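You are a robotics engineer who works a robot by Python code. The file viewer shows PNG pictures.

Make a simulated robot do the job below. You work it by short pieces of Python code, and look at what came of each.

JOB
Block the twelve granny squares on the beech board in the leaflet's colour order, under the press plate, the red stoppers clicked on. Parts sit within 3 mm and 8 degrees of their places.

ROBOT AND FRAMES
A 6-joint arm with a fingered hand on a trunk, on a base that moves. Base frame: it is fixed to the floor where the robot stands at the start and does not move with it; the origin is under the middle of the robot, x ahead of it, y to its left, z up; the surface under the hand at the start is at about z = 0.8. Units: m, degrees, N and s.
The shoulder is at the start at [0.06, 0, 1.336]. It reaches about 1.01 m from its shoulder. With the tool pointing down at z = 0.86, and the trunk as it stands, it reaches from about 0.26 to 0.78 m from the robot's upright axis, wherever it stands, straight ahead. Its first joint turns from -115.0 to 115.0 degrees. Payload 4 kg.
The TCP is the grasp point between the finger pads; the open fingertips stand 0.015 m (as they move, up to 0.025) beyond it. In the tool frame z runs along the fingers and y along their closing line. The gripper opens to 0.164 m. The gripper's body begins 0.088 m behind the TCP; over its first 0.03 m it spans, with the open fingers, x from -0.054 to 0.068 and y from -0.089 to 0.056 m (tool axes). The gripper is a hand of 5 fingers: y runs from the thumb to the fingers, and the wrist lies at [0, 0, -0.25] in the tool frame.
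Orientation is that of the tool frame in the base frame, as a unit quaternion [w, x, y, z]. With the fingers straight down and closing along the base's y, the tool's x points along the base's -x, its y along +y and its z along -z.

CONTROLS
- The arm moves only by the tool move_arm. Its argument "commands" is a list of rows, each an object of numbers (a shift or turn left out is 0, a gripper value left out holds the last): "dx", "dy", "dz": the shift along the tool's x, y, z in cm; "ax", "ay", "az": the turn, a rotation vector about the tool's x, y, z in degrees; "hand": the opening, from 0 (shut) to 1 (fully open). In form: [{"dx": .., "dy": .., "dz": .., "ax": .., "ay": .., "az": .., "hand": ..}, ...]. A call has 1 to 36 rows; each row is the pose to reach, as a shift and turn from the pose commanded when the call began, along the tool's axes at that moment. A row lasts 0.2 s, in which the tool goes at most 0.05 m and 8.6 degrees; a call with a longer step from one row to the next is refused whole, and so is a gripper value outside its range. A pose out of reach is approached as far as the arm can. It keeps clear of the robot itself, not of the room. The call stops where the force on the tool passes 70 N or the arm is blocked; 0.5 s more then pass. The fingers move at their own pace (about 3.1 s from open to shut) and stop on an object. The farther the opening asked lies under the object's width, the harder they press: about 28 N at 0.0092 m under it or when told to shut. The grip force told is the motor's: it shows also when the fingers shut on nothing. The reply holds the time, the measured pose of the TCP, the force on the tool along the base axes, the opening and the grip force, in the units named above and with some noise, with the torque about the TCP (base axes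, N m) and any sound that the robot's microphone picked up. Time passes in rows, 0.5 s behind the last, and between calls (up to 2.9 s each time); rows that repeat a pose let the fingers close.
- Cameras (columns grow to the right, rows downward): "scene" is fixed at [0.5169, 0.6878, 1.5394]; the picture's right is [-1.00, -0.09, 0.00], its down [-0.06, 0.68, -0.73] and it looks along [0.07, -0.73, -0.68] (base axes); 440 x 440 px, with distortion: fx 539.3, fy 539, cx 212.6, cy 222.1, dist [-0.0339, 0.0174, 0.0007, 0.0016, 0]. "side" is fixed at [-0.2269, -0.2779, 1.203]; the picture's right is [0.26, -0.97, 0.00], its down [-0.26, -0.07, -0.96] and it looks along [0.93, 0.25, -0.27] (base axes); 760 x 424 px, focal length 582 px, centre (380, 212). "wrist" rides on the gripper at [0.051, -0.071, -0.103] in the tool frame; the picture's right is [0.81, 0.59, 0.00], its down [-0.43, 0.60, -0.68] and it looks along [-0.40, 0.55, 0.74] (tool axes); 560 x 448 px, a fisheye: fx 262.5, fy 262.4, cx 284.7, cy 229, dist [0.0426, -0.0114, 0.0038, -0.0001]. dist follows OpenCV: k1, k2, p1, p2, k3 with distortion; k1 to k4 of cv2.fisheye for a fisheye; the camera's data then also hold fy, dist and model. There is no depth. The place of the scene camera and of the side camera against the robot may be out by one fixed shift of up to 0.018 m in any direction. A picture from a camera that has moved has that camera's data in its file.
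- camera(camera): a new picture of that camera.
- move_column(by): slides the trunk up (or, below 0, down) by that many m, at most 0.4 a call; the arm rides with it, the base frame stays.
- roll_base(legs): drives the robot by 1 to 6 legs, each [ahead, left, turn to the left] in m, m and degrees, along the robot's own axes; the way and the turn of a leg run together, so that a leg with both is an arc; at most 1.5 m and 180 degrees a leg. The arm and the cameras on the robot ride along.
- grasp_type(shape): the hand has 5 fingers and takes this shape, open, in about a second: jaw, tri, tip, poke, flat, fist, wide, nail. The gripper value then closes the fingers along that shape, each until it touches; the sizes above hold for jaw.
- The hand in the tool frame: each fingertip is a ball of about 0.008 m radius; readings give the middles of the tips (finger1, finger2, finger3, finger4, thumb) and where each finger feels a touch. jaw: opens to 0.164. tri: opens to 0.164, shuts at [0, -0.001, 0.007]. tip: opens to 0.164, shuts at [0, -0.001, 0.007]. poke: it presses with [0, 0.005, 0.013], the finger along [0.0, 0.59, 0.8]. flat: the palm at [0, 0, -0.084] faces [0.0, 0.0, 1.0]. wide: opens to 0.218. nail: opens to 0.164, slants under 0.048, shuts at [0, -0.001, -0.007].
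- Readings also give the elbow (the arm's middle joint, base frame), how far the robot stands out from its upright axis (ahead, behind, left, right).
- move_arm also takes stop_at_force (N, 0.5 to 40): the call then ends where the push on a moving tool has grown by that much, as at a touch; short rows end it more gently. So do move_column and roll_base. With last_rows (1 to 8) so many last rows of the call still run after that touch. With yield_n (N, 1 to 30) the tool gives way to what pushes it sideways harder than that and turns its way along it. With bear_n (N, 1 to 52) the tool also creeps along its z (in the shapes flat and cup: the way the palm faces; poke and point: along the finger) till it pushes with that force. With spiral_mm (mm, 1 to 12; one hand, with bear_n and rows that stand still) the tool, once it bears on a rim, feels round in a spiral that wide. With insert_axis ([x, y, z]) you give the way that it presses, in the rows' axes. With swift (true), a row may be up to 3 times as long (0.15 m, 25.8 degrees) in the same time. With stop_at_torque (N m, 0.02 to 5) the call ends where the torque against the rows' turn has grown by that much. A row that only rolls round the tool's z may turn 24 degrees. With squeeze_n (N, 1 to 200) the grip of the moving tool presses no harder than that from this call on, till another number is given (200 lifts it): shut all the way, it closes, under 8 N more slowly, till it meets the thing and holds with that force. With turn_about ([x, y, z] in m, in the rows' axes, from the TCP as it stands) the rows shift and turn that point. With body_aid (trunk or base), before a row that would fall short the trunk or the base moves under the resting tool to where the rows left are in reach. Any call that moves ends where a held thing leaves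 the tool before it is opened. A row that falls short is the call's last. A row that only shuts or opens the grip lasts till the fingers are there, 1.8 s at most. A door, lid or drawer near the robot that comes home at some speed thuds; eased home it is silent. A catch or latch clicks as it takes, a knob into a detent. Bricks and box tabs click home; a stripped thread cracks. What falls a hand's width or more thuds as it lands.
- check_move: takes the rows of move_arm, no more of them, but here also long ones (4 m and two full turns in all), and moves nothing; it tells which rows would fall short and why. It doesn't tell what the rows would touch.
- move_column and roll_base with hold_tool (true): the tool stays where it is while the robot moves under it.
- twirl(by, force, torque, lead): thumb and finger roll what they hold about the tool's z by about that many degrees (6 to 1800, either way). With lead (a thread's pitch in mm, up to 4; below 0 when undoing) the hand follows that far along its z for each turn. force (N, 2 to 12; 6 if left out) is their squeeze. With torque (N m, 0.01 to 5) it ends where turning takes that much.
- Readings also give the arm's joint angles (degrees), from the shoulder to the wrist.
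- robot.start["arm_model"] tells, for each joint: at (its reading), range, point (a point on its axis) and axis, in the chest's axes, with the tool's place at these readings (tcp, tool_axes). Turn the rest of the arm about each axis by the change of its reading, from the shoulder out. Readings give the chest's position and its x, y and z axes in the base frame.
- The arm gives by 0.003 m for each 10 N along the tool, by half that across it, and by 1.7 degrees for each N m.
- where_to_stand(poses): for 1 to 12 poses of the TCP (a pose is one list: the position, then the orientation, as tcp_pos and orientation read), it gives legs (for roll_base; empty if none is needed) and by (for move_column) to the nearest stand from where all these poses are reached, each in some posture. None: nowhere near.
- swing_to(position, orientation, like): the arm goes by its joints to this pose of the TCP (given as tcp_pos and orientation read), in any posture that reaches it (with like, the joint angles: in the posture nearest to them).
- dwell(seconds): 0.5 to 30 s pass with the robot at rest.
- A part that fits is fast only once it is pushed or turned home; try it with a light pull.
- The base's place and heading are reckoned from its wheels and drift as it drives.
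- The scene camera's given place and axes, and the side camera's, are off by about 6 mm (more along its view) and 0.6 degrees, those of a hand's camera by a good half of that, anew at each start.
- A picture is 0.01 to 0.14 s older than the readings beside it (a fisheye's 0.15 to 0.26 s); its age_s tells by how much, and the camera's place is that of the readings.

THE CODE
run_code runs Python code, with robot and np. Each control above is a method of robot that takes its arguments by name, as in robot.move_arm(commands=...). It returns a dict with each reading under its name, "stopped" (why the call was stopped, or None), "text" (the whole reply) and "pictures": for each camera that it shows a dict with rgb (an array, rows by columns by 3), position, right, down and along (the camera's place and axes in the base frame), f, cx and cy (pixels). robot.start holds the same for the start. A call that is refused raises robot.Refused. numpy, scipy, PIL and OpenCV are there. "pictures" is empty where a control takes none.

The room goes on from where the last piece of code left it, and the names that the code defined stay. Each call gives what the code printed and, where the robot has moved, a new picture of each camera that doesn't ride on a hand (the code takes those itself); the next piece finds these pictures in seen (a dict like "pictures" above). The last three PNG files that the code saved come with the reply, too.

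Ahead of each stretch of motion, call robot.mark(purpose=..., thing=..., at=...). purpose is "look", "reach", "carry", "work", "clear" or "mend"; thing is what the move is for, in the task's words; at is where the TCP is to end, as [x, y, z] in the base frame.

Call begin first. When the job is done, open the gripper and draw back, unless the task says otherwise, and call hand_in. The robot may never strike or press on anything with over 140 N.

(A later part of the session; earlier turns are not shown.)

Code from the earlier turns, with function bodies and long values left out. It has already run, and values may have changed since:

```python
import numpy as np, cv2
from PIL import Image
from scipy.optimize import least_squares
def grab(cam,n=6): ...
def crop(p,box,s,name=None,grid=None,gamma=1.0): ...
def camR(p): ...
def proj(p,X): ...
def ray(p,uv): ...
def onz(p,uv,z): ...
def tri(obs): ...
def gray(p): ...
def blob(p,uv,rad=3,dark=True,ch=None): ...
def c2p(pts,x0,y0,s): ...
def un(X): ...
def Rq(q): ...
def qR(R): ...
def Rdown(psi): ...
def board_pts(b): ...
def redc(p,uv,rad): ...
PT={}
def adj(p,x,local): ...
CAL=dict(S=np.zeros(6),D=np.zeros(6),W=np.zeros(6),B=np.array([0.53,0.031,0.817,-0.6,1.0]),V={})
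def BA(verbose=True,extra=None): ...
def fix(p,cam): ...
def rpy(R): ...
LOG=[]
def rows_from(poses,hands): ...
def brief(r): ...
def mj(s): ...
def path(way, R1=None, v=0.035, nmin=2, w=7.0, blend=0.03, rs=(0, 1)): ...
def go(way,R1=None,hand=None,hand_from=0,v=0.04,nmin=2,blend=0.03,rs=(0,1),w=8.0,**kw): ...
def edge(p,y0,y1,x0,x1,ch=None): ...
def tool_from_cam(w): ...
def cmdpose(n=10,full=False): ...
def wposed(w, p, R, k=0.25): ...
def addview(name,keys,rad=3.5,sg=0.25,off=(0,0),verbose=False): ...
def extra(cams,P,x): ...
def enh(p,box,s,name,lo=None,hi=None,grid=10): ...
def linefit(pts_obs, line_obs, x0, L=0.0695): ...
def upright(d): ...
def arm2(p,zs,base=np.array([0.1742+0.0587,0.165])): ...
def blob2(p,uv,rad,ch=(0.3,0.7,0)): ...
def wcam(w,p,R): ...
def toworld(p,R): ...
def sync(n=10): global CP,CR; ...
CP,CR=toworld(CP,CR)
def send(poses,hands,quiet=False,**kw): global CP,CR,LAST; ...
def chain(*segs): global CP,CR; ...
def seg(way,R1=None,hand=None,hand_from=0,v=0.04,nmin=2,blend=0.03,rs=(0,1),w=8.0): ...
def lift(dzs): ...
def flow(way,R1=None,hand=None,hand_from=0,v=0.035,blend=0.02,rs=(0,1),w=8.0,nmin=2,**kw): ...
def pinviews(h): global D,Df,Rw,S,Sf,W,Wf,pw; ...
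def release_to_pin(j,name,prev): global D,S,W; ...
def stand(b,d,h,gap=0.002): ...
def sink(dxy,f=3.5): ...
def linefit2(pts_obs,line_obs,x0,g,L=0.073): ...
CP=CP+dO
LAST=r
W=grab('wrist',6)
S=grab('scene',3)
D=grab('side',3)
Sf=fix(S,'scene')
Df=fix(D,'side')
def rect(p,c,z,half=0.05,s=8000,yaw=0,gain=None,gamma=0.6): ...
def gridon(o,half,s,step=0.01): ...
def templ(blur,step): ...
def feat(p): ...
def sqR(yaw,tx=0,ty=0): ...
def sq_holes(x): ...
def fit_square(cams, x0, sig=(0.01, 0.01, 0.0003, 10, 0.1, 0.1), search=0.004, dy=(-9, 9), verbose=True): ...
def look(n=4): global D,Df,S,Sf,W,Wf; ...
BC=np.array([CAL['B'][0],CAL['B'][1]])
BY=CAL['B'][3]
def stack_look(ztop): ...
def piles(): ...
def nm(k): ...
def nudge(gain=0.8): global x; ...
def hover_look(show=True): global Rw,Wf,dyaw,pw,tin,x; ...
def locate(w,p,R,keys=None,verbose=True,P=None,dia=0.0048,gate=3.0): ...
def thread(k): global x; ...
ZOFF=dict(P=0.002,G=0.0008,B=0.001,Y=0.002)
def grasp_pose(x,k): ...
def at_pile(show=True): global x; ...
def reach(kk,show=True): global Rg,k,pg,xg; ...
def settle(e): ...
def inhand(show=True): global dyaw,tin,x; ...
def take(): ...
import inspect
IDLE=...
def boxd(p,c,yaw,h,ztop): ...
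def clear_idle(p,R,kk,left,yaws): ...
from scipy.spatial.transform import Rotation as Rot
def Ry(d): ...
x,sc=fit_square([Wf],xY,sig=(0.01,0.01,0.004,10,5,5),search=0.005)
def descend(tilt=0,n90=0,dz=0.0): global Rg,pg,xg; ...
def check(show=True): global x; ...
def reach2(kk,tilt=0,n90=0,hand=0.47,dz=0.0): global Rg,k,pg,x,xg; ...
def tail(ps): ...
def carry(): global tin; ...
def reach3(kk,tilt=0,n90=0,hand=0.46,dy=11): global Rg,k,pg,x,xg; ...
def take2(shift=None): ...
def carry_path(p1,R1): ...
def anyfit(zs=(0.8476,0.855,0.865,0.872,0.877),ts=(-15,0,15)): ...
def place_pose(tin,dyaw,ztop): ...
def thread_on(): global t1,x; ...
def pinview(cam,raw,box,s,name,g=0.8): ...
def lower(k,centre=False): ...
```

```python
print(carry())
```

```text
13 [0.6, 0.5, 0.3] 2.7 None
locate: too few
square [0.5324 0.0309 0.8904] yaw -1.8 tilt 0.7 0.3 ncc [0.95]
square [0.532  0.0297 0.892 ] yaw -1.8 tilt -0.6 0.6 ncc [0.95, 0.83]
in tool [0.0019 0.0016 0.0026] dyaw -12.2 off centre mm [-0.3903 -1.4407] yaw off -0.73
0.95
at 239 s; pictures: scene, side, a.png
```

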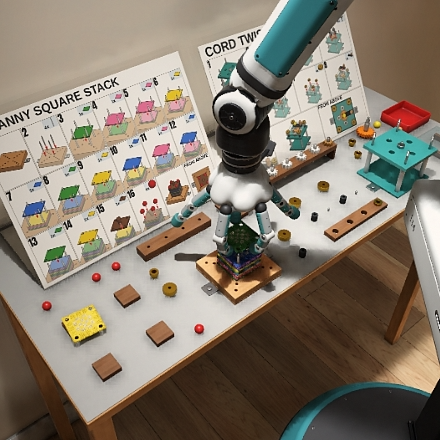

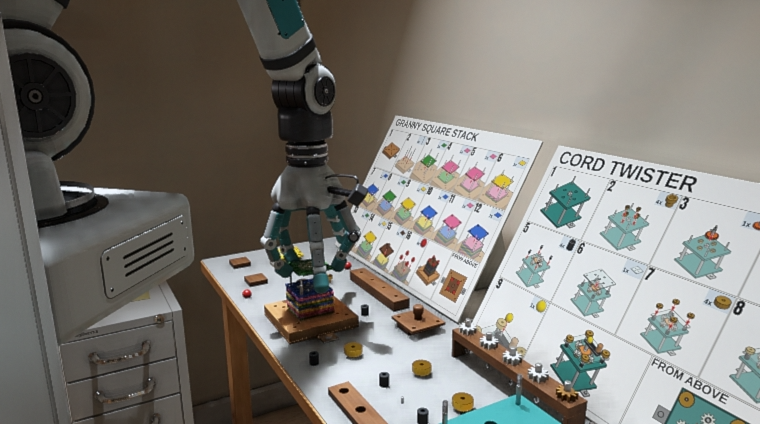

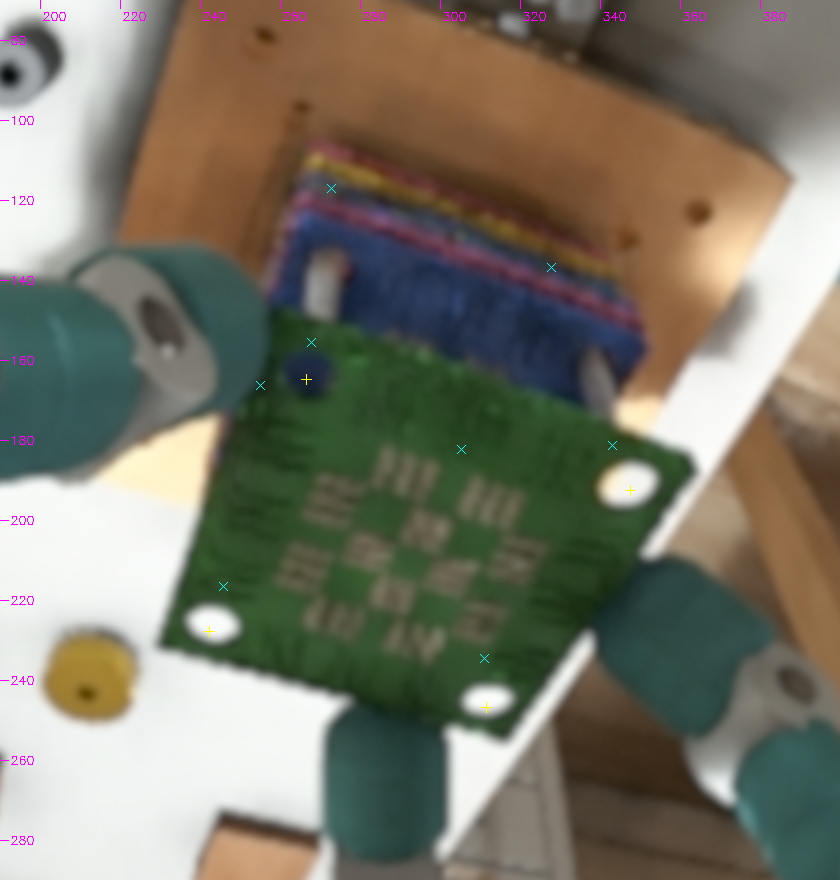

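```python
print(np.array(LAST['tcp_pos'])-CP)
```

```text
[ 0.0003  0.0006 -0.0006]
at 239 s; pictures: none, as the robot has not moved
```

```python
look(10)
PB=board_pts(CAL['B']); c=wcam(W,CP,CR); ob=[]
for kk in PB:
    u=proj(c,PB[kk])[0]
    for seed in [(265.5,96.5),(256.3,78.7),(347,130),(364.5,123)]:
        if np.linalg.norm(u-seed)<6:
            b,a,q=blob2(W,seed,2.6,ch=(0,0.6,0.4)); print(kk,u,b,round(a,2),round(q,2)); ob.append((kk,b))
def solve(ob,P):
    def f(x):
        c=wcam(W,CP+x[:3],Rot.from_rotvec(x[3:]).as_matrix()@CR)
        return np.r_[((proj(c,[P[k_] for k_,b in ob])-np.array([b for k_,b in ob]))/0.4).ravel(),x[:3]/np.array([0.0012,0.0012,0.0006]),x[3:]/np.radians([0.1,0.1,0.3])]
    s=least_squares(f,np.zeros(6),x_scale=0.001,loss='soft_l1'); print(np.round(s.x[:3]*1000,1),np.round(np.degrees(s.x[3:]),2),np.round(s.fun[:-6]*0.4,1)); return CP+s.x[:3],Rot.from_rotvec(s.x[3:]).as_matrix()@CR
pw,Rw=solve(ob,PB); Wf=wcam(W,pw,Rw)
x,sc=fit_square([Wf],x,sig=(0.01,0.01,0.002,15,4,4),search=0); print(Rw.T@(x[:3]-pw),(x[:2]-BC)*1000,x[3]-BY)
x2,sc=fit_square([Wf,Sf],x,sig=(0.01,0.01,0.002,15,4,4),search=0); print(Rw.T@(x2[:3]-pw),(x2[:2]-BC)*1000,x2[3]-BY)
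```

```text
('-x', 0) [364.601  123.6835] [364.7558 123.3074] 1.53 0.04
('-x', 1) [346.263  130.2193] [347.0046 129.9741] 0.62 0.06
('-y', 0) [253.8508  81.1237] [256.2541  78.7682] 1.19 0.03
('-y', 1) [263.5482  99.4035] [265.3076  96.842 ] 0.76 0.08
[0.8 0.8 0.7] [-0.    0.    1.08] [ 0.7  0.1  0.  -0.4 -0.3 -0.  -0.1  0.4]
square [0.5332 0.0316 0.8911] yaw -0.7 tilt 0.7 0.3 ncc [0.95]
[0.0013 0.0027 0.0042] [0.7861 0.5196] 0.36101789753001046
square [0.5326 0.0303 0.8928] yaw -1.0 tilt -0.6 0.2 ncc [0.95, 0.87]
[0.002  0.0015 0.0025] [ 0.2642 -0.7629] 0.07978492209514443
at 239 s; pictures: none, as the robot has not moved
```

```python
tin=np.array([0.0012,0.0027,0.0043]); dyaw=-11.9; pw=CP+[0.0004,0.0001,0]
thread_on(); lower('G')
ZOFF.update(Y=0.0003)
e,sc=reach3('Y',tilt=0,dy=12)
```

```text
threaded: force [0.0, -0.1, -0.6] grip 3.4
square [0.5323 0.0311 0.8714] yaw -2.0 tilt 0.7 0.2 ncc [0.95]
down: force [-0.7, 0.2, 0.0] grip 2.8 z 0.8697061203746992
square [0.532  0.0308 0.8631] yaw -2.0 tilt -0.5 -0.4 ncc [0.92, 0.72]
  stack: off mm [-0.4 -0.3] yaw off -0.9 top over board 43.5 mm
Y 1 [0.7795 0.1763 0.8147] yaw -7.6 [0.89]
third yellow granny square 19 force [-0.3, 0.1, -0.3] None
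square [0.7787 0.1771 0.8146] yaw -7.2 tilt 0.3 0.0 ncc [0.96]
in tool [0.0024 0.0031 0.0044] err mm [0.7 0.9 0.4] dyaw -11.5 reading-cmd [ 1.3  0.7 -0.7]
stack 11 off mm [-0.8 -0.8] yaw off -0.0 top over board 43.0 tilt [ 0.5 -0.4] [0.92, 0.75]
at 247 s; pictures: scene, side, a.png, b.png, c.png
```

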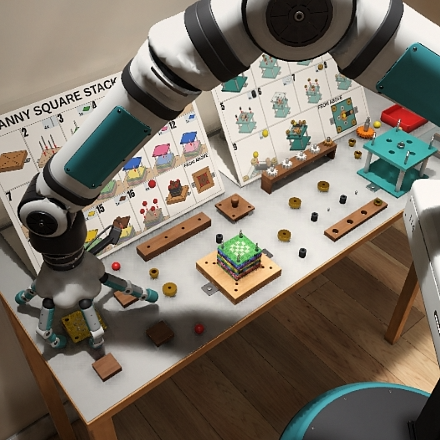

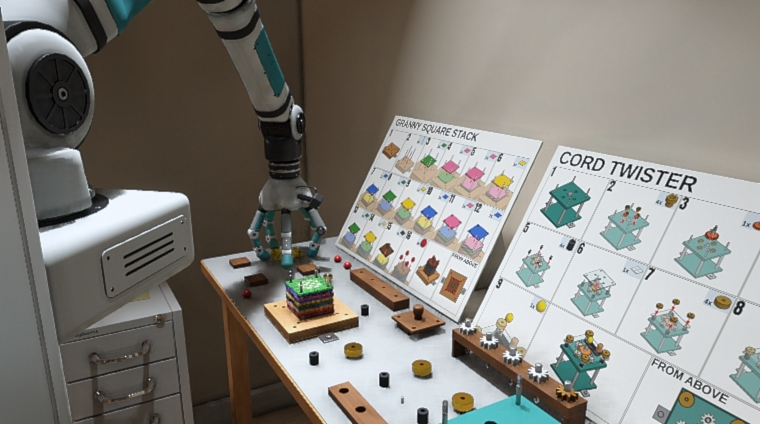

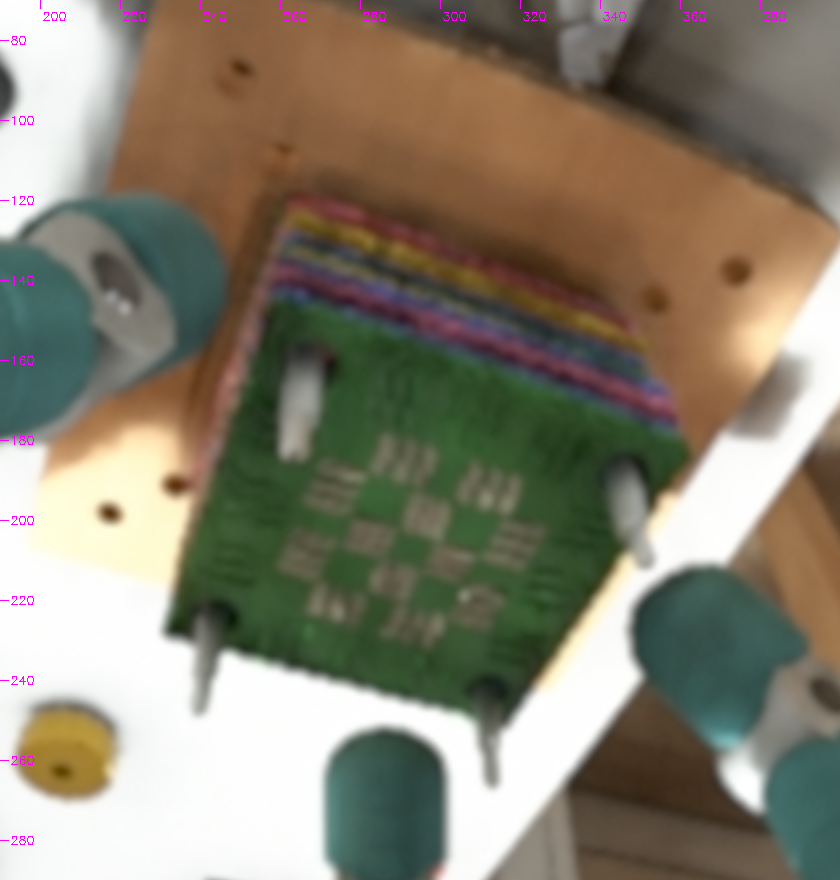

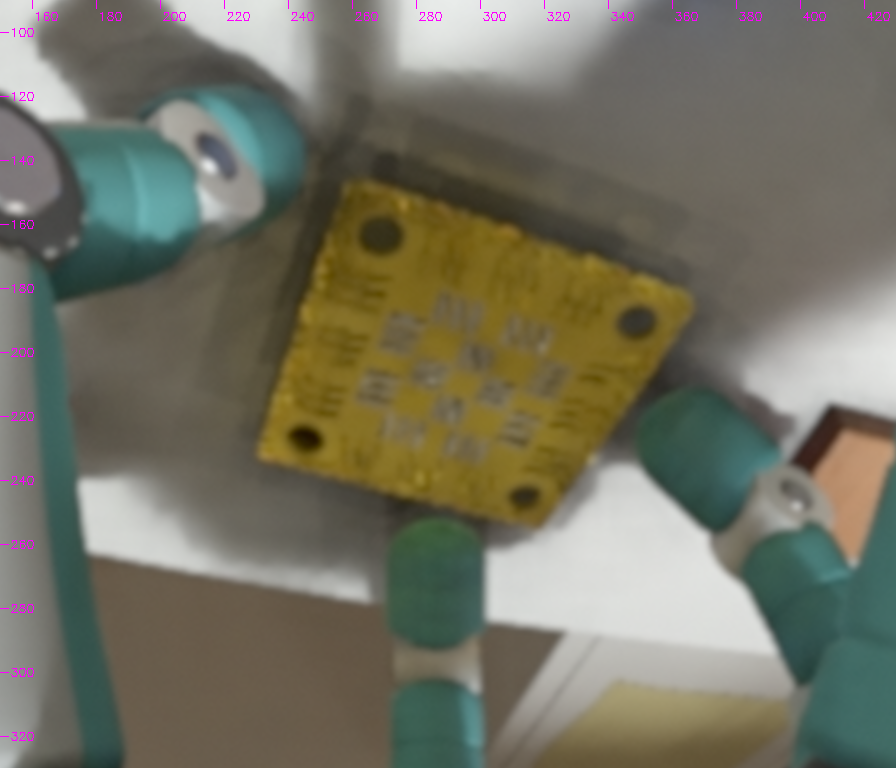

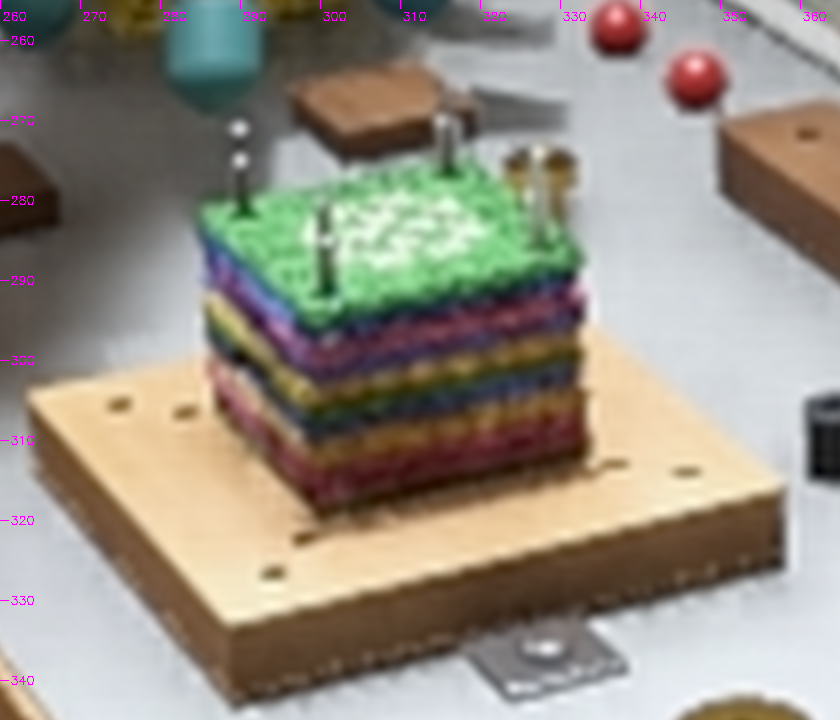

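```python
print(take2(shift=CR@np.array([0.0005,0.0007,-0.0005])))
```

```text
lifted 3.2 0.0613 [None, [0.0191, 0.0247, 0.0059], [-0.0167, 0.0257, 0.0067], None, [0.0037, -0.0321, 0.0058]] None [-0.1024, -0.0343, -0.0021]
square [0.779  0.1765 0.8454] yaw -8.8 tilt -0.2 -0.1 ncc [0.95]
in tool [0.0016 0.0017 0.0041] dyaw -13.2
0.95
at 250 s; pictures: scene, side, a.png, b.png
```

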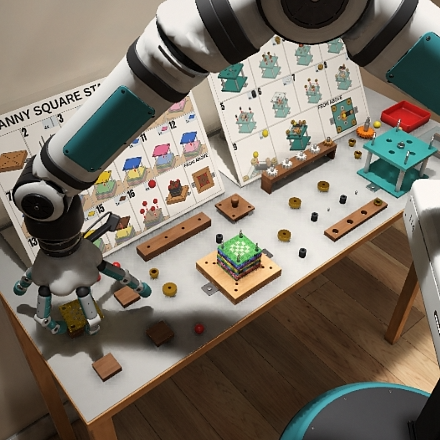

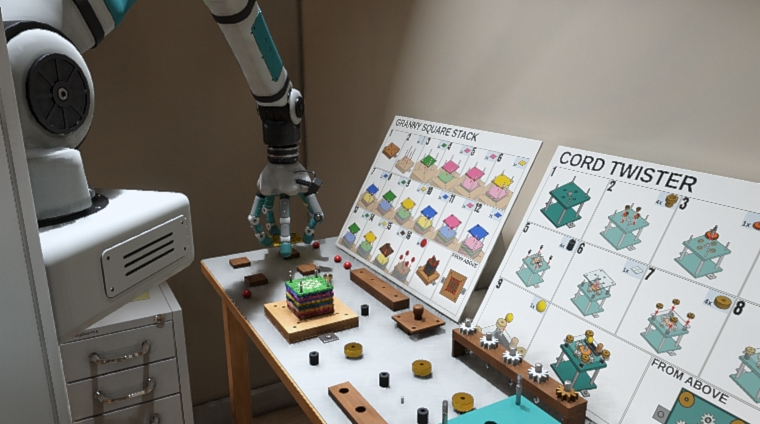

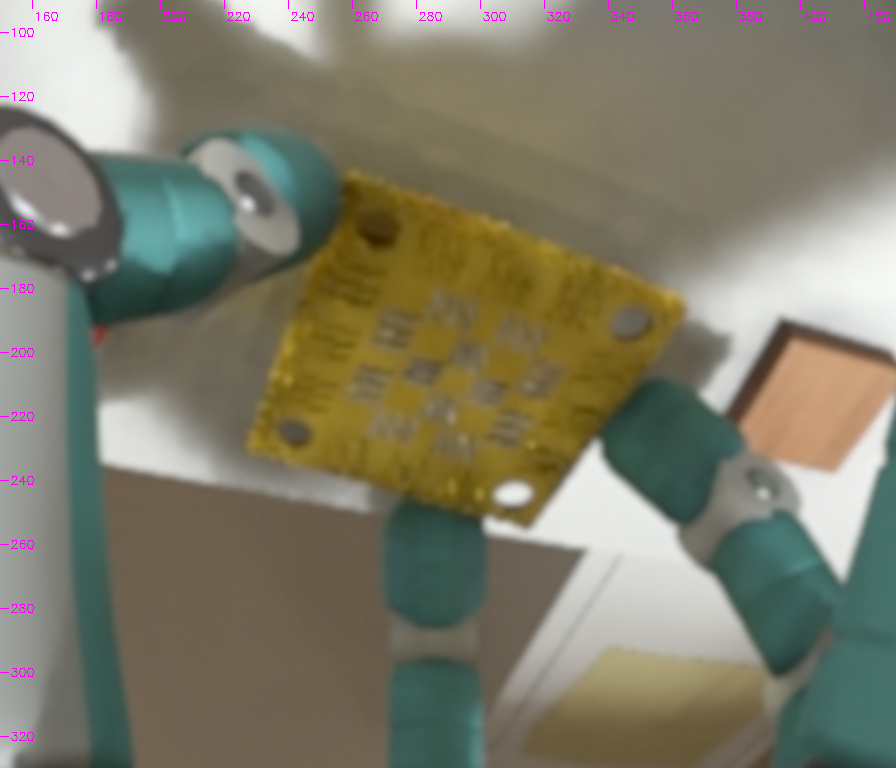

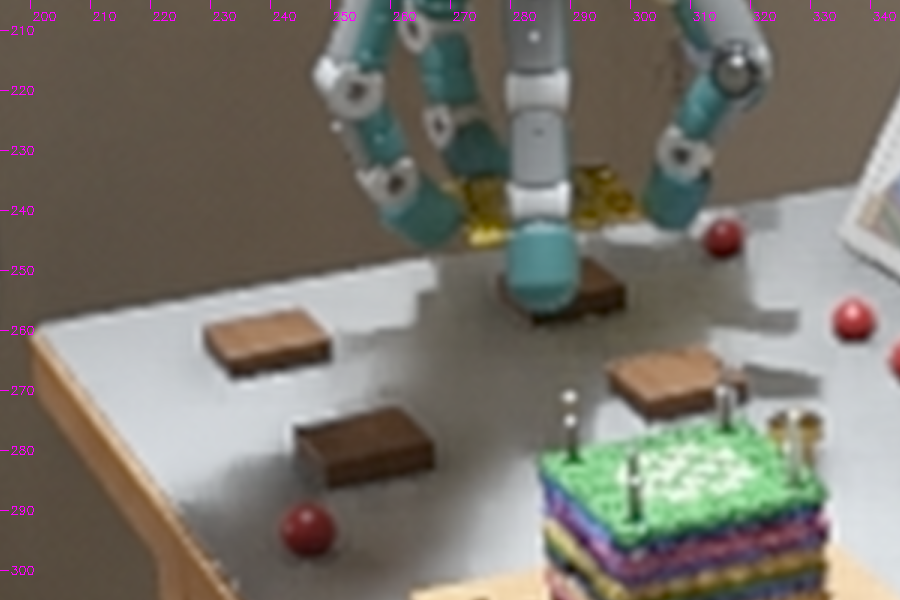

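```python
look(16); S_pl,D_pl,Sf_pl,Df_pl=S,D,Sf,Df
crop(S,(205,180,265,235),16,'b.png',5,0.8); crop(D,(385,295,450,345),15,'c.png',5,0.8)
print(carry())
```

```text
16 [-0.5, -0.7, -0.4] 2.8 None
locate: too few
square [0.5325 0.0317 0.8895] yaw -1.8 tilt 0.1 -0.9 ncc [0.97]
square [0.532  0.0309 0.8906] yaw -2.3 tilt -1.4 -1.7 ncc [0.96, 0.48]
in tool [0.0016 0.0022 0.0046] dyaw -13.5 off centre mm [0.0945 0.5681] yaw off -0.76
0.97
at 253 s; pictures: scene, side, b.png, c.png, a.png
```

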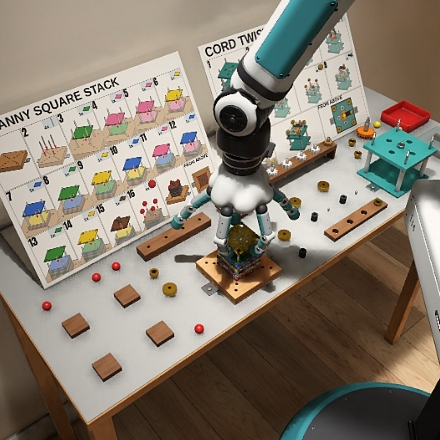

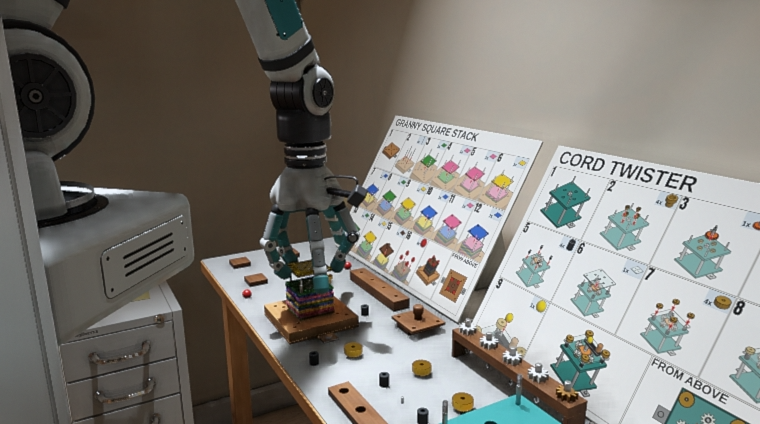

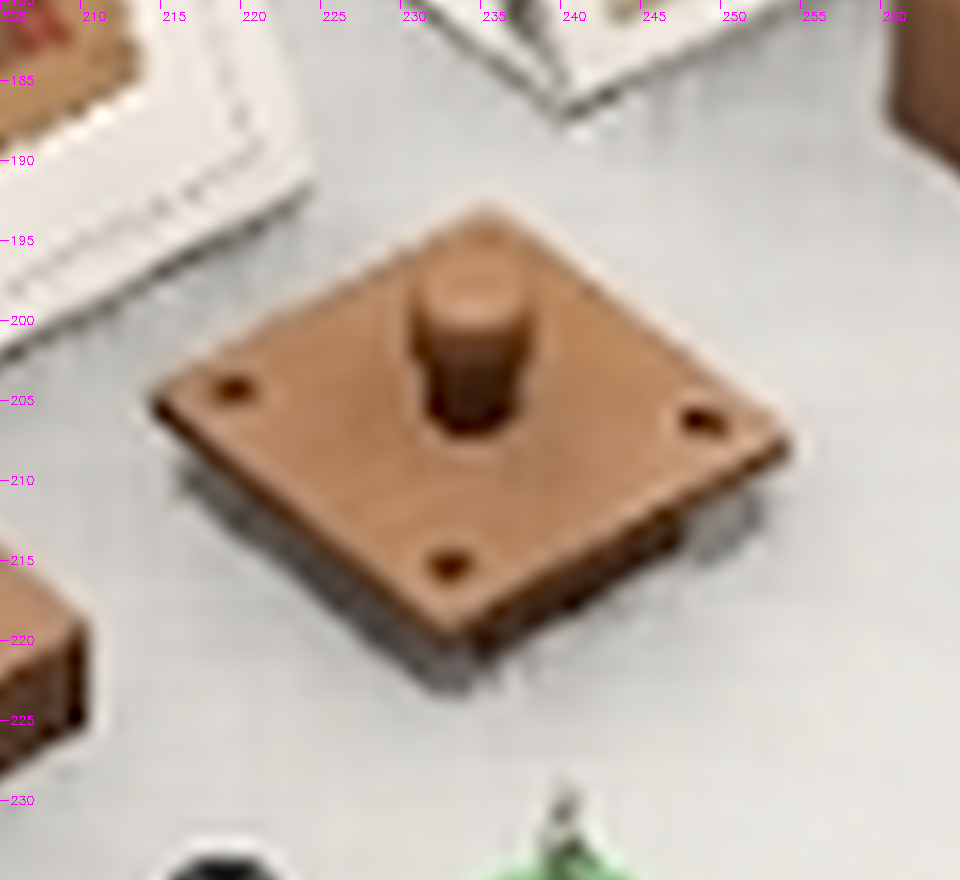

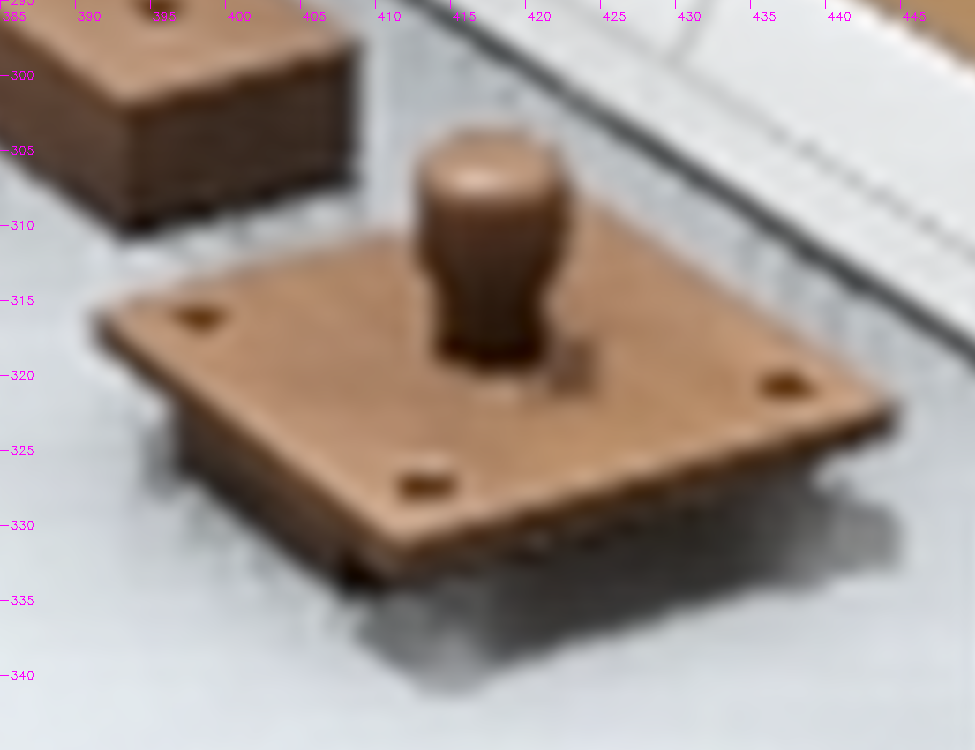

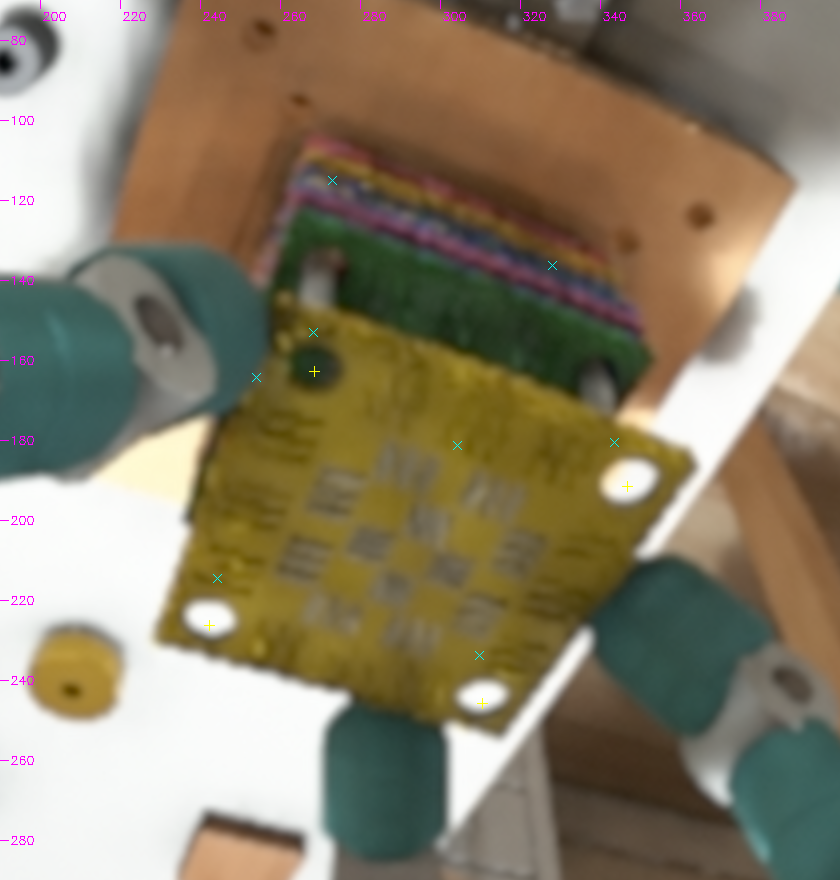

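```python
thread_on(); lower('Y')
print({k_:np.round(v,4) for k_,v in PT.items() if k_.startswith('pl')})
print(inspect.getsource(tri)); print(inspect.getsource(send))
for nme,us,ud in (('knob top',(234.6,197.3),(417.8,305.9)),('+y',(233.1,215.4),(398.3,316.2)),('-x',(248.9,206.2),(413.4,327.3))):
    print(nme,tri([Sf_pl,Df_pl],[us,ud]))
```

```text
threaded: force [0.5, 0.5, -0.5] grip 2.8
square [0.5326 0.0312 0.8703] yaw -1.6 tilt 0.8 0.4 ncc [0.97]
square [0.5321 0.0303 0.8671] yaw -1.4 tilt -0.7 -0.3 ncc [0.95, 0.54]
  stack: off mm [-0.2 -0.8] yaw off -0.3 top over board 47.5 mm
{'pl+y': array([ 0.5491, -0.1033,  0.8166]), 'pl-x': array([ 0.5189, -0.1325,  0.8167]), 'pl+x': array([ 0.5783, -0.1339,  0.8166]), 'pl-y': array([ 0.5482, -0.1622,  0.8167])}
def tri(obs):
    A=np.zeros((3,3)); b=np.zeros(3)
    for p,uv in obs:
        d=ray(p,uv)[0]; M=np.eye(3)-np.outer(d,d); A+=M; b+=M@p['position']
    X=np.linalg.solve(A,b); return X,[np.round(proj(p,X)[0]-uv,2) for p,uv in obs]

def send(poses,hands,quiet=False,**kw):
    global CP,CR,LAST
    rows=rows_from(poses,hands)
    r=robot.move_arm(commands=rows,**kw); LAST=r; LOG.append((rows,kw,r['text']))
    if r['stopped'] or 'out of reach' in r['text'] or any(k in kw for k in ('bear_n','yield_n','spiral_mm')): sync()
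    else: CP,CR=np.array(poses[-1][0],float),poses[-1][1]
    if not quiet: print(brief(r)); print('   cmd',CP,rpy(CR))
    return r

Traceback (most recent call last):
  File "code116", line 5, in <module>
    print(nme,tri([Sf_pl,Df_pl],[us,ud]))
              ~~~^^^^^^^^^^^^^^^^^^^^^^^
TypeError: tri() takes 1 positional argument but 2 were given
at 256 s; pictures: scene, side, a.png
```

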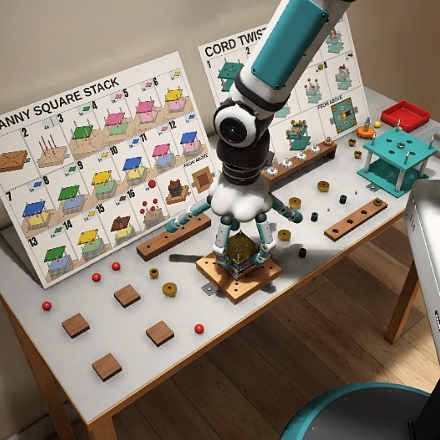

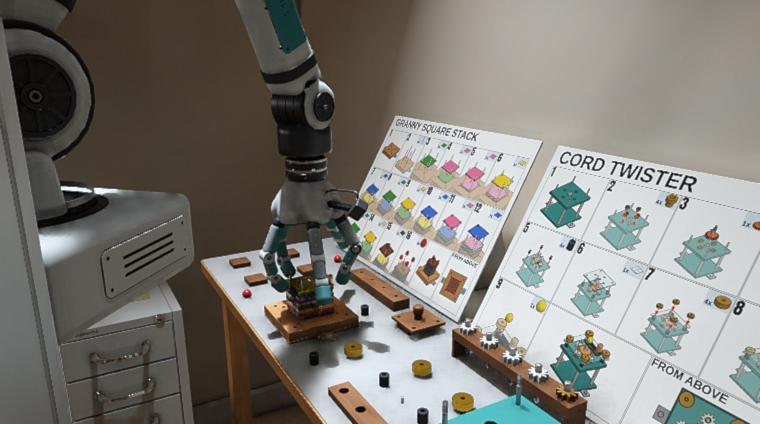

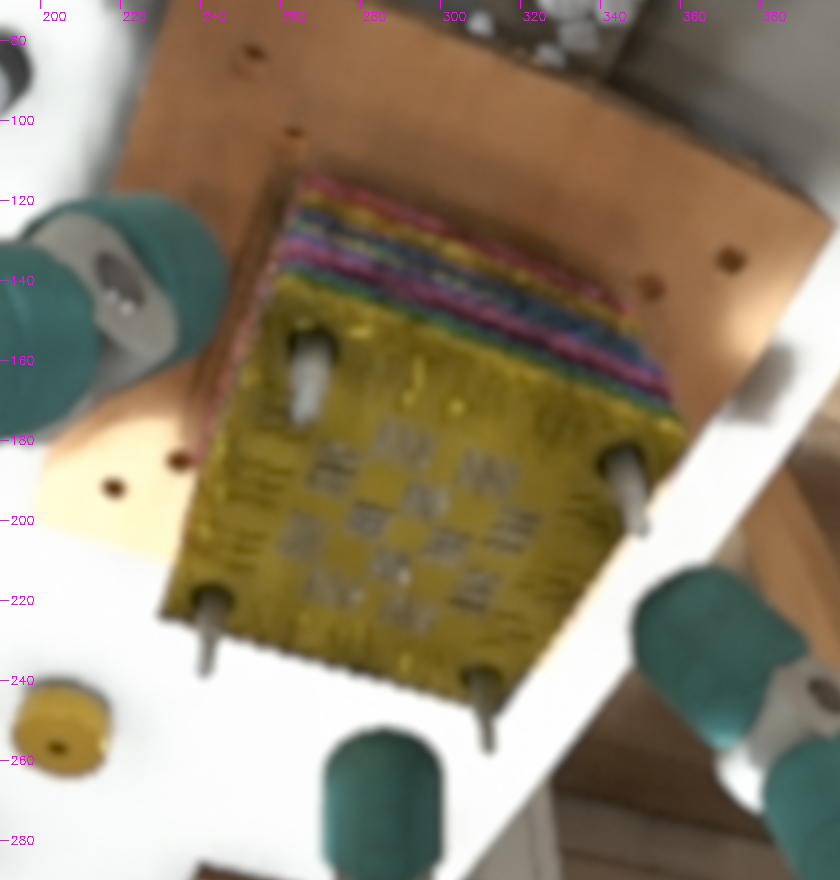

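```python
for nme,us,ud in (('knob top',(234.6,197.3),(417.8,305.9)),('+y',(233.1,215.4),(398.3,316.2)),('-x',(248.9,206.2),(413.4,327.3))):
    print(nme,tri([(Sf_pl,np.array(us)),(Df_pl,np.array(ud))]))
PC=np.mean([PT[k_] for k_ in ('pl+y','pl-x','pl+x','pl-y')],0); print(PC)
for z in (0,0.005,0.008,0.012,0.016,0.02,0.022): print(z,proj(Df_pl,PC+[0,0,z])[0])
print('mm/px side',np.dot(PC-Df_pl['position'],Df_pl['along'])/582*1000,'scene',np.dot(PC-Sf_pl['position'],Sf_pl['along'])/539*1000)
for k_ in ('pl+y','pl-x','pl-y'): print(k_,blob2(D_pl,proj(Df_pl,PT[k_])[0],1.6), proj(Df_pl,PT[k_])[0])
for k_ in ('pl+y','pl-x','pl+x'): print(k_,blob2(S_pl,proj(Sf_pl,PT[k_])[0],1.3), proj(Sf_pl,PT[k_])[0])
print('corners',onz(Df_pl,np.array([[391.3,315.6],[411.2,331.0],[444.8,321.6]]),0.8167))
print('n of plate',PC[0]*0.7-PC[1]*0.714)
for i,l in enumerate(LOG):
    if 'jaw' in l[2] and 'touch' in l[2]: 
        t=l[2]; print(i,l[1],[s_ for s_ in t.split('\n') if s_.startswith(('width','finger_force','fingertips'))]); 
        if i>12: break
```

```text
knob top (array([ 0.5483, -0.1333,  0.8375]), [array([0.11, 0.26]), array([ 0.25, -0.29])])
+y (array([ 0.5492, -0.1033,  0.8164]), [array([-0.02, -0.04]), array([-0.04,  0.04])])
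-x (array([ 0.5188, -0.1326,  0.817 ]), [array([0.04, 0.1 ]), array([ 0.1 , -0.11])])
[ 0.5486 -0.133   0.8166]
0 [417.7178 318.425 ]
0.005 [417.7568 315.3406]
0.008 [417.7803 313.4853]
0.012 [417.8117 311.006 ]
0.016 [417.8432 308.5205]
0.02 [417.8747 306.0286]
0.022 [417.8905 304.7803]
mm/px side 1.4826072950845124 scene 2.0281837245200203
pl+y (array([398.2269, 316.0896]), np.float64(1.049086386487468), np.float64(0.0700474331230924)) [398.2289 316.1997]
pl-x (array([413.2822, 327.3678]), np.float64(0.7184453494875587), np.float64(0.27496862520078325)) [413.4244 327.375 ]
pl-y (array([437.3417, 320.6895]), np.float64(0.880088484328034), np.float64(0.15000259428620547)) [437.2592 320.665 ]
pl+y (array([233.0818, 215.2698]), np.float64(1.2791677172262153), np.float64(0.15301661178558373)) [233.1548 215.3273]
pl-x (array([248.8994, 206.0738]), np.float64(1.4019615194515043), np.float64(0.1558497247986543)) [248.9165 206.4526]
pl+x (array([219.643 , 204.3371]), np.float64(2.0496571628348814), np.float64(0.0879572695214108)) [219.6634 204.3427]
corners [[ 0.5483 -0.0928  0.8167]
 [ 0.5072 -0.1317  0.8167]
 [ 0.5478 -0.1734  0.8167]]
n of plate 0.4789882723472887
2 {} ['width: 0.0', 'finger_force: 27.9', 'fingertips: [[0.0054, -0.0018, 0.009], [0.0044, 0.0052, 0.0073], [-0.0032, 0.0063, 0.008], [-0.0062, -0.0018, 0.0079], [-0.0002, -0.0062, 0.0074]]']
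3 {} ['width: 0.0', 'finger_force: 28.1', 'fingertips: [[0.0019, 0.0057, 0.0062], [-0.0071, 0.0071, 0.0067], [-0.0101, 0.0008, 0.0085], [-0.0064, -0.0045, 0.0085], [0.0006, -0.0056, 0.0066]]']
13 {'squeeze_n': 8} ['width: 0.0001', 'finger_force: 8.1', 'fingertips: [[0.0085, -0.0027, 0.0092], [0.0062, 0.0047, 0.0107], [-0.003, 0.0048, 0.0101], [-0.005, -0.0023, 0.0102], [0.0001, -0.0101, 0.0072]]']
at 256 s; pictures: none, as the robot has not moved
```

```python
look(6)
print('gear rack near end',tri([(Sf,np.array([262.5,176.5])),(Df,np.array([453.5,333.]))]))
print('leaflets',onz(Sf,np.array([[224.5,191.5],[240.5,187.5],[261,188.]]),0.801))
PSI_P=-160.0
pgP=PC+[0,0,0.015+0.0065]
def turn_path(way,psi0,psi1,n,rs=(0.1,0.85),blend=0.025):
    ps=path(way,CR,v=1.0,nmin=n,blend=blend); out=[]
    for i,(p,_) in enumerate(ps):
        s=np.clip(((i+1)/n-rs[0])/(rs[1]-rs[0]),0,1); a=0.2
        f=(s*s/(2*a) if s<a else (1-a-(1-s)**2/(2*a) if s>1-a else s-a/2))/(1-a)
        out.append((p,Rdown(psi0+(psi1-psi0)*f)))
    return out
psi0=rpy(CR)[2]
up=[(CP+[0,0,z],CR) for z in (0.006,0.018)]
_CP=CP.copy(); CP=CP+[0,0,0.018]
ps=up+tail(turn_path([[*CP[:2],0.925],[*PC[:2],0.925],pgP],psi0,PSI_P,31,rs=(0.06,0.88),blend=0.03)); CP=_CP
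# the first rows must rise briskly
for i in range(2,len(ps)):
    p,R=ps[i]
    if np.linalg.norm(p[:2]-BC)<0.06: p[2]=max(p[2],min(0.922,_CP[2]+0.018+0.012*(i-1)))
worst=9
for p,R in ps:
    for t in list(IDLE[:1])+list(IDLE[4:5])+[np.array([0.06,-0.085,-0.103])]:
        q=p+R@t; worst=min(worst,0.53+0.57*(q[2]-0.807)-(q[0]*0.70-q[1]*0.714)-0.008)
print(len(ps),'leaflet clearance',worst)
for p,R in ps[::3]: print(p,round(rpy(R)[2]))
hs=[0.45]*6+list(np.linspace(0.45,0.22,10))+[0.22]*(len(ps)-16)
print(robot.check_move(commands=rows_from(ps,hs))['text'])
```

```text
gear rack near end (array([ 0.4913, -0.1978,  0.836 ]), [array([1.28, 3.14]), array([ 3.35, -4.02])])
leaflets [[ 0.5725 -0.1939  0.801 ]
 [ 0.5392 -0.2103  0.801 ]
 [ 0.4953 -0.2125  0.801 ]]
35 leaflet clearance 0.05369751476498786
[0.5346 0.0296 0.8811] 12
[0.5346 0.0296 0.9171] 12
[0.5348 0.027  0.922 ] 4
[0.5365 0.0076 0.9244] -19
[ 0.5392 -0.0242  0.925 ] -44
[ 0.5423 -0.0602  0.925 ] -69
[ 0.5456 -0.0976  0.925 ] -95
[ 0.5483 -0.1293  0.9124] -120
[ 0.5486 -0.133   0.8811] -145
[ 0.5486 -0.133   0.8562] -159
[ 0.5486 -0.133   0.8412] -160
[ 0.5486 -0.133   0.8382] -160
every row is in reach
fingertips at the last pose, as now bent (base frame): [[0.641, -0.061, 0.847], [0.586, -0.158, 0.831], [0.537, -0.175, 0.831], [0.43, -0.137, 0.849], [0.534, -0.091, 0.831]]
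at 256 s; pictures: scene, side
```

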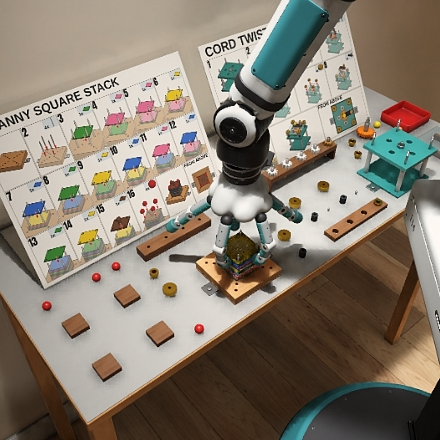

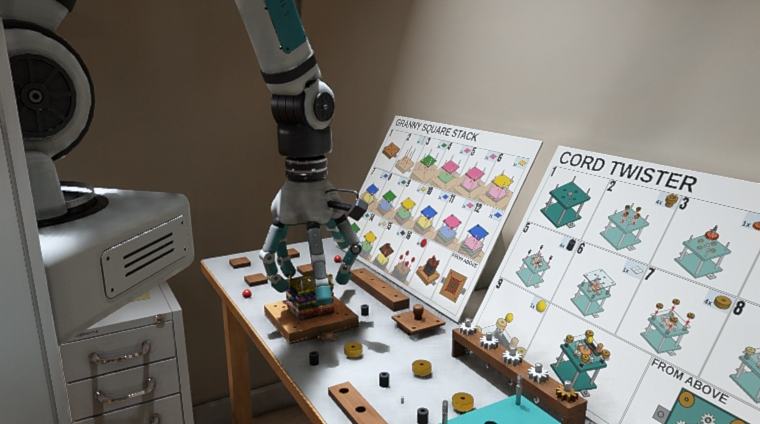

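```python
robot.mark(purpose='reach',thing='press plate',at=[float(v) for v in pgP])
r=send(ps,hs,quiet=True); print(r['force'],r['stopped'],r['fingertips'],np.array(r['tcp_pos'])-CP)
look(8)
box=(170,90,430,330); s=4; o=crop(W,box,s,None,20,0.7)
for X in [PT[k_] for k_ in ('pl+y','pl-x','pl+x','pl-y')]+[PC+[0,0,0.0205]]:
    q=(proj(Wf,X)[0]-box[:2])*s; cv2.drawMarker(o,(int(q[0]),int(q[1])),(0,255,255),0,8,1); print(proj(Wf,X)[0])
Image.fromarray(o).save('a.png')
crop(D,(370,265,470,345),9,'b.png',10,0.7); pinview(Df,D,(275,258,340,322),14,'c.png')
```

```text
[-0.3, 0.1, -0.5] None [[0.1108, -0.0355, -0.0086], [0.0156, 0.0224, 0.0068], [-0.0155, 0.0213, 0.0071], [-0.1127, -0.0377, -0.0109], [-0.0005, -0.026, 0.0072]] [ 0.0007  0.0006 -0.0003]
[272.0706 143.9063]
[238.7229 201.3324]
[338.5492 179.706 ]
[298.9219 226.791 ]
[287.3858 212.6787]
at 264 s; pictures: scene, side, a.png, b.png, c.png
```

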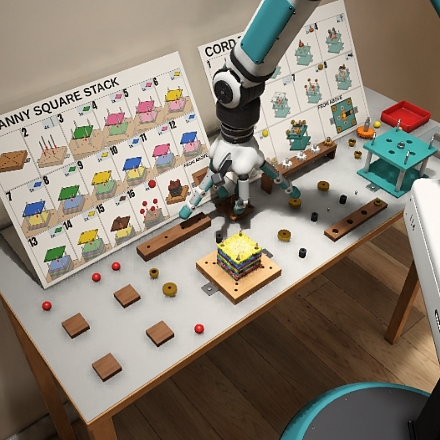

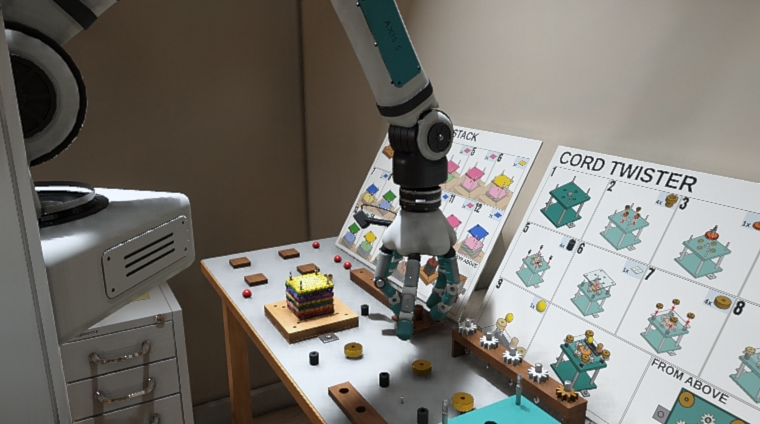

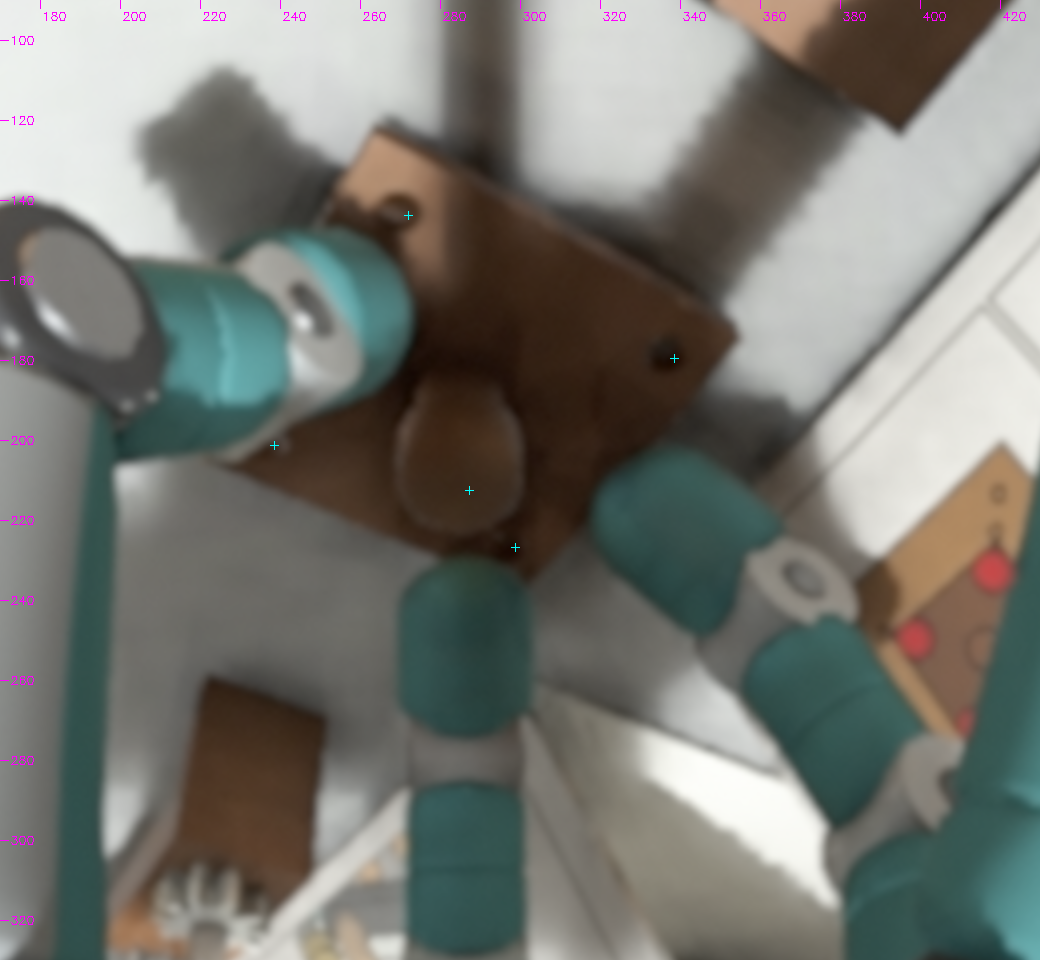

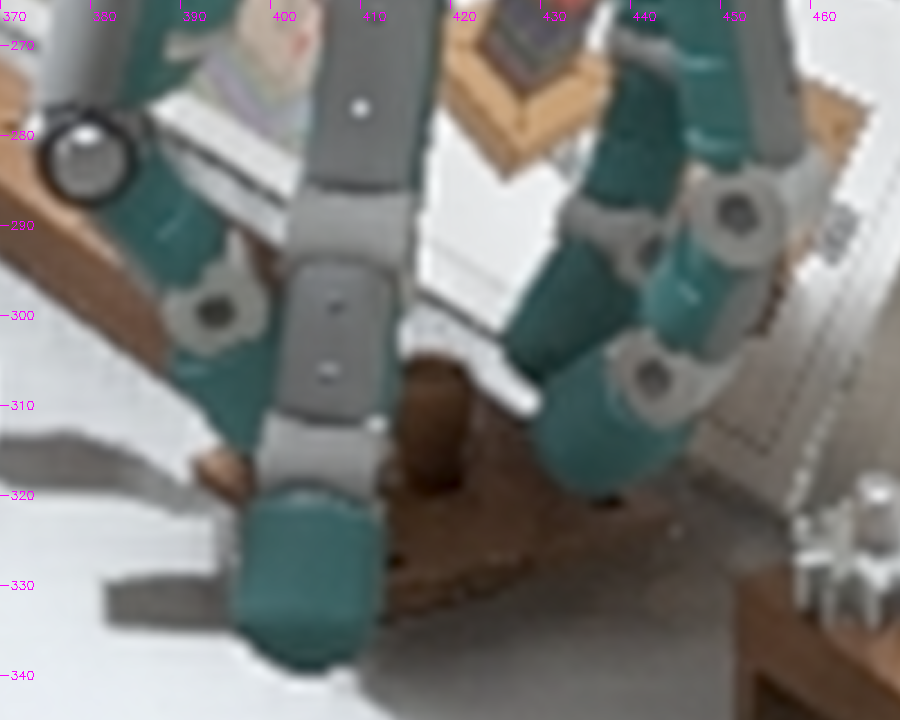

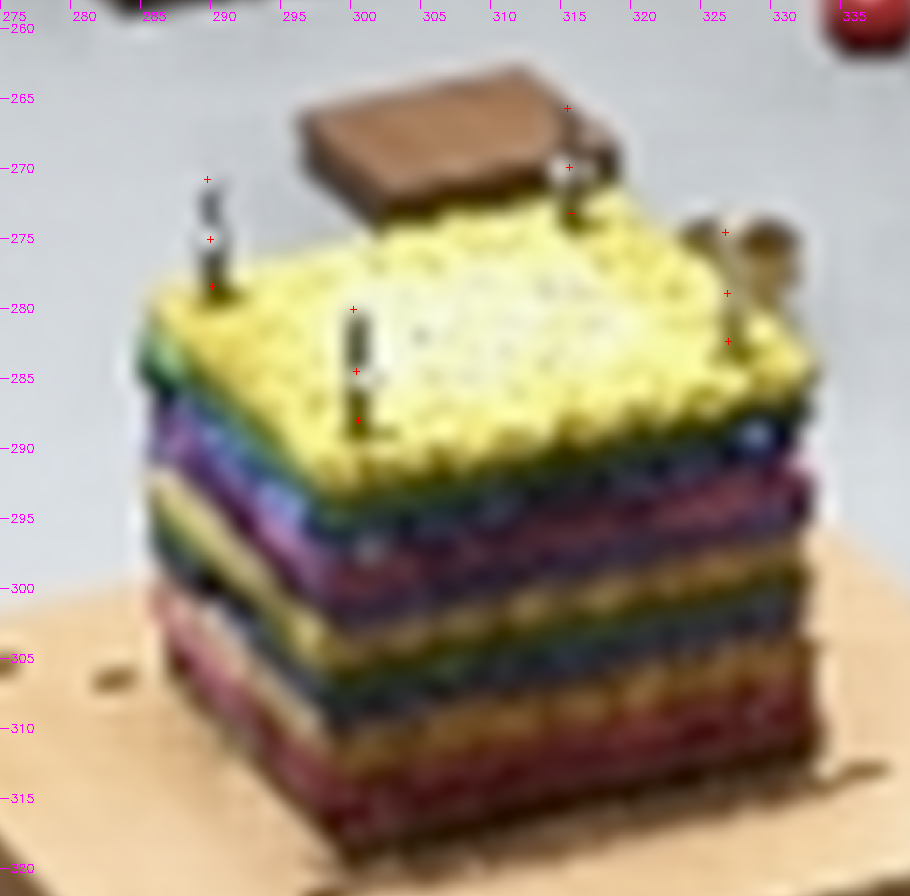

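```python
look(16)
def stretch(p,box,s,name,lo=2,hi=70,g=0.8,marks=()):
    im=p['rgb'].astype(float); x0,y0,x1,y1=box; sub=im[y0:y1,x0:x1].mean(2); a,b=np.percentile(sub,[lo,hi])
    o=crop(np.clip((im-a*0.8)/(b-a*0.8),0,1)*255,box,s,None,10,g)
    for u,c in marks:
        q=(np.array(u)-box[:2])*s; cv2.drawMarker(o,(int(round(q[0])),int(round(q[1]))),c,0,8,1)
    Image.fromarray(o).save(name); return o
obs={}
for k_,seed in (('pl+y',(269.5,143)),('pl+x',(336.5,178.5)),('pl-x',(238,201)),('pl-y',(297,226))):
    print(k_,blob2(W,seed,4.2,ch=(0.5,0.5,0)))
stretch(W,(210,110,370,250),6,'a.png',hi=60)
crop(S,(0,60,230,290),4.4,'b.png',None,1.0)
```

```text
pl+y (array([255.9407, 155.1368]), np.float64(1.5520298891936835), np.float64(0.10696044847097319))
pl+x (array([336.6618, 179.3957]), np.float64(1.0153081969813778), np.float64(0.054400205858704156))
pl-x (array([228.1196, 214.8757]), np.float64(1.1184287338256602), np.float64(0.11492525868269837))
pl-y (array([296.2313, 227.4425]), np.float64(1.971771623137902), np.float64(0.09363507850170161))
at 264 s; pictures: a.png, b.png
```

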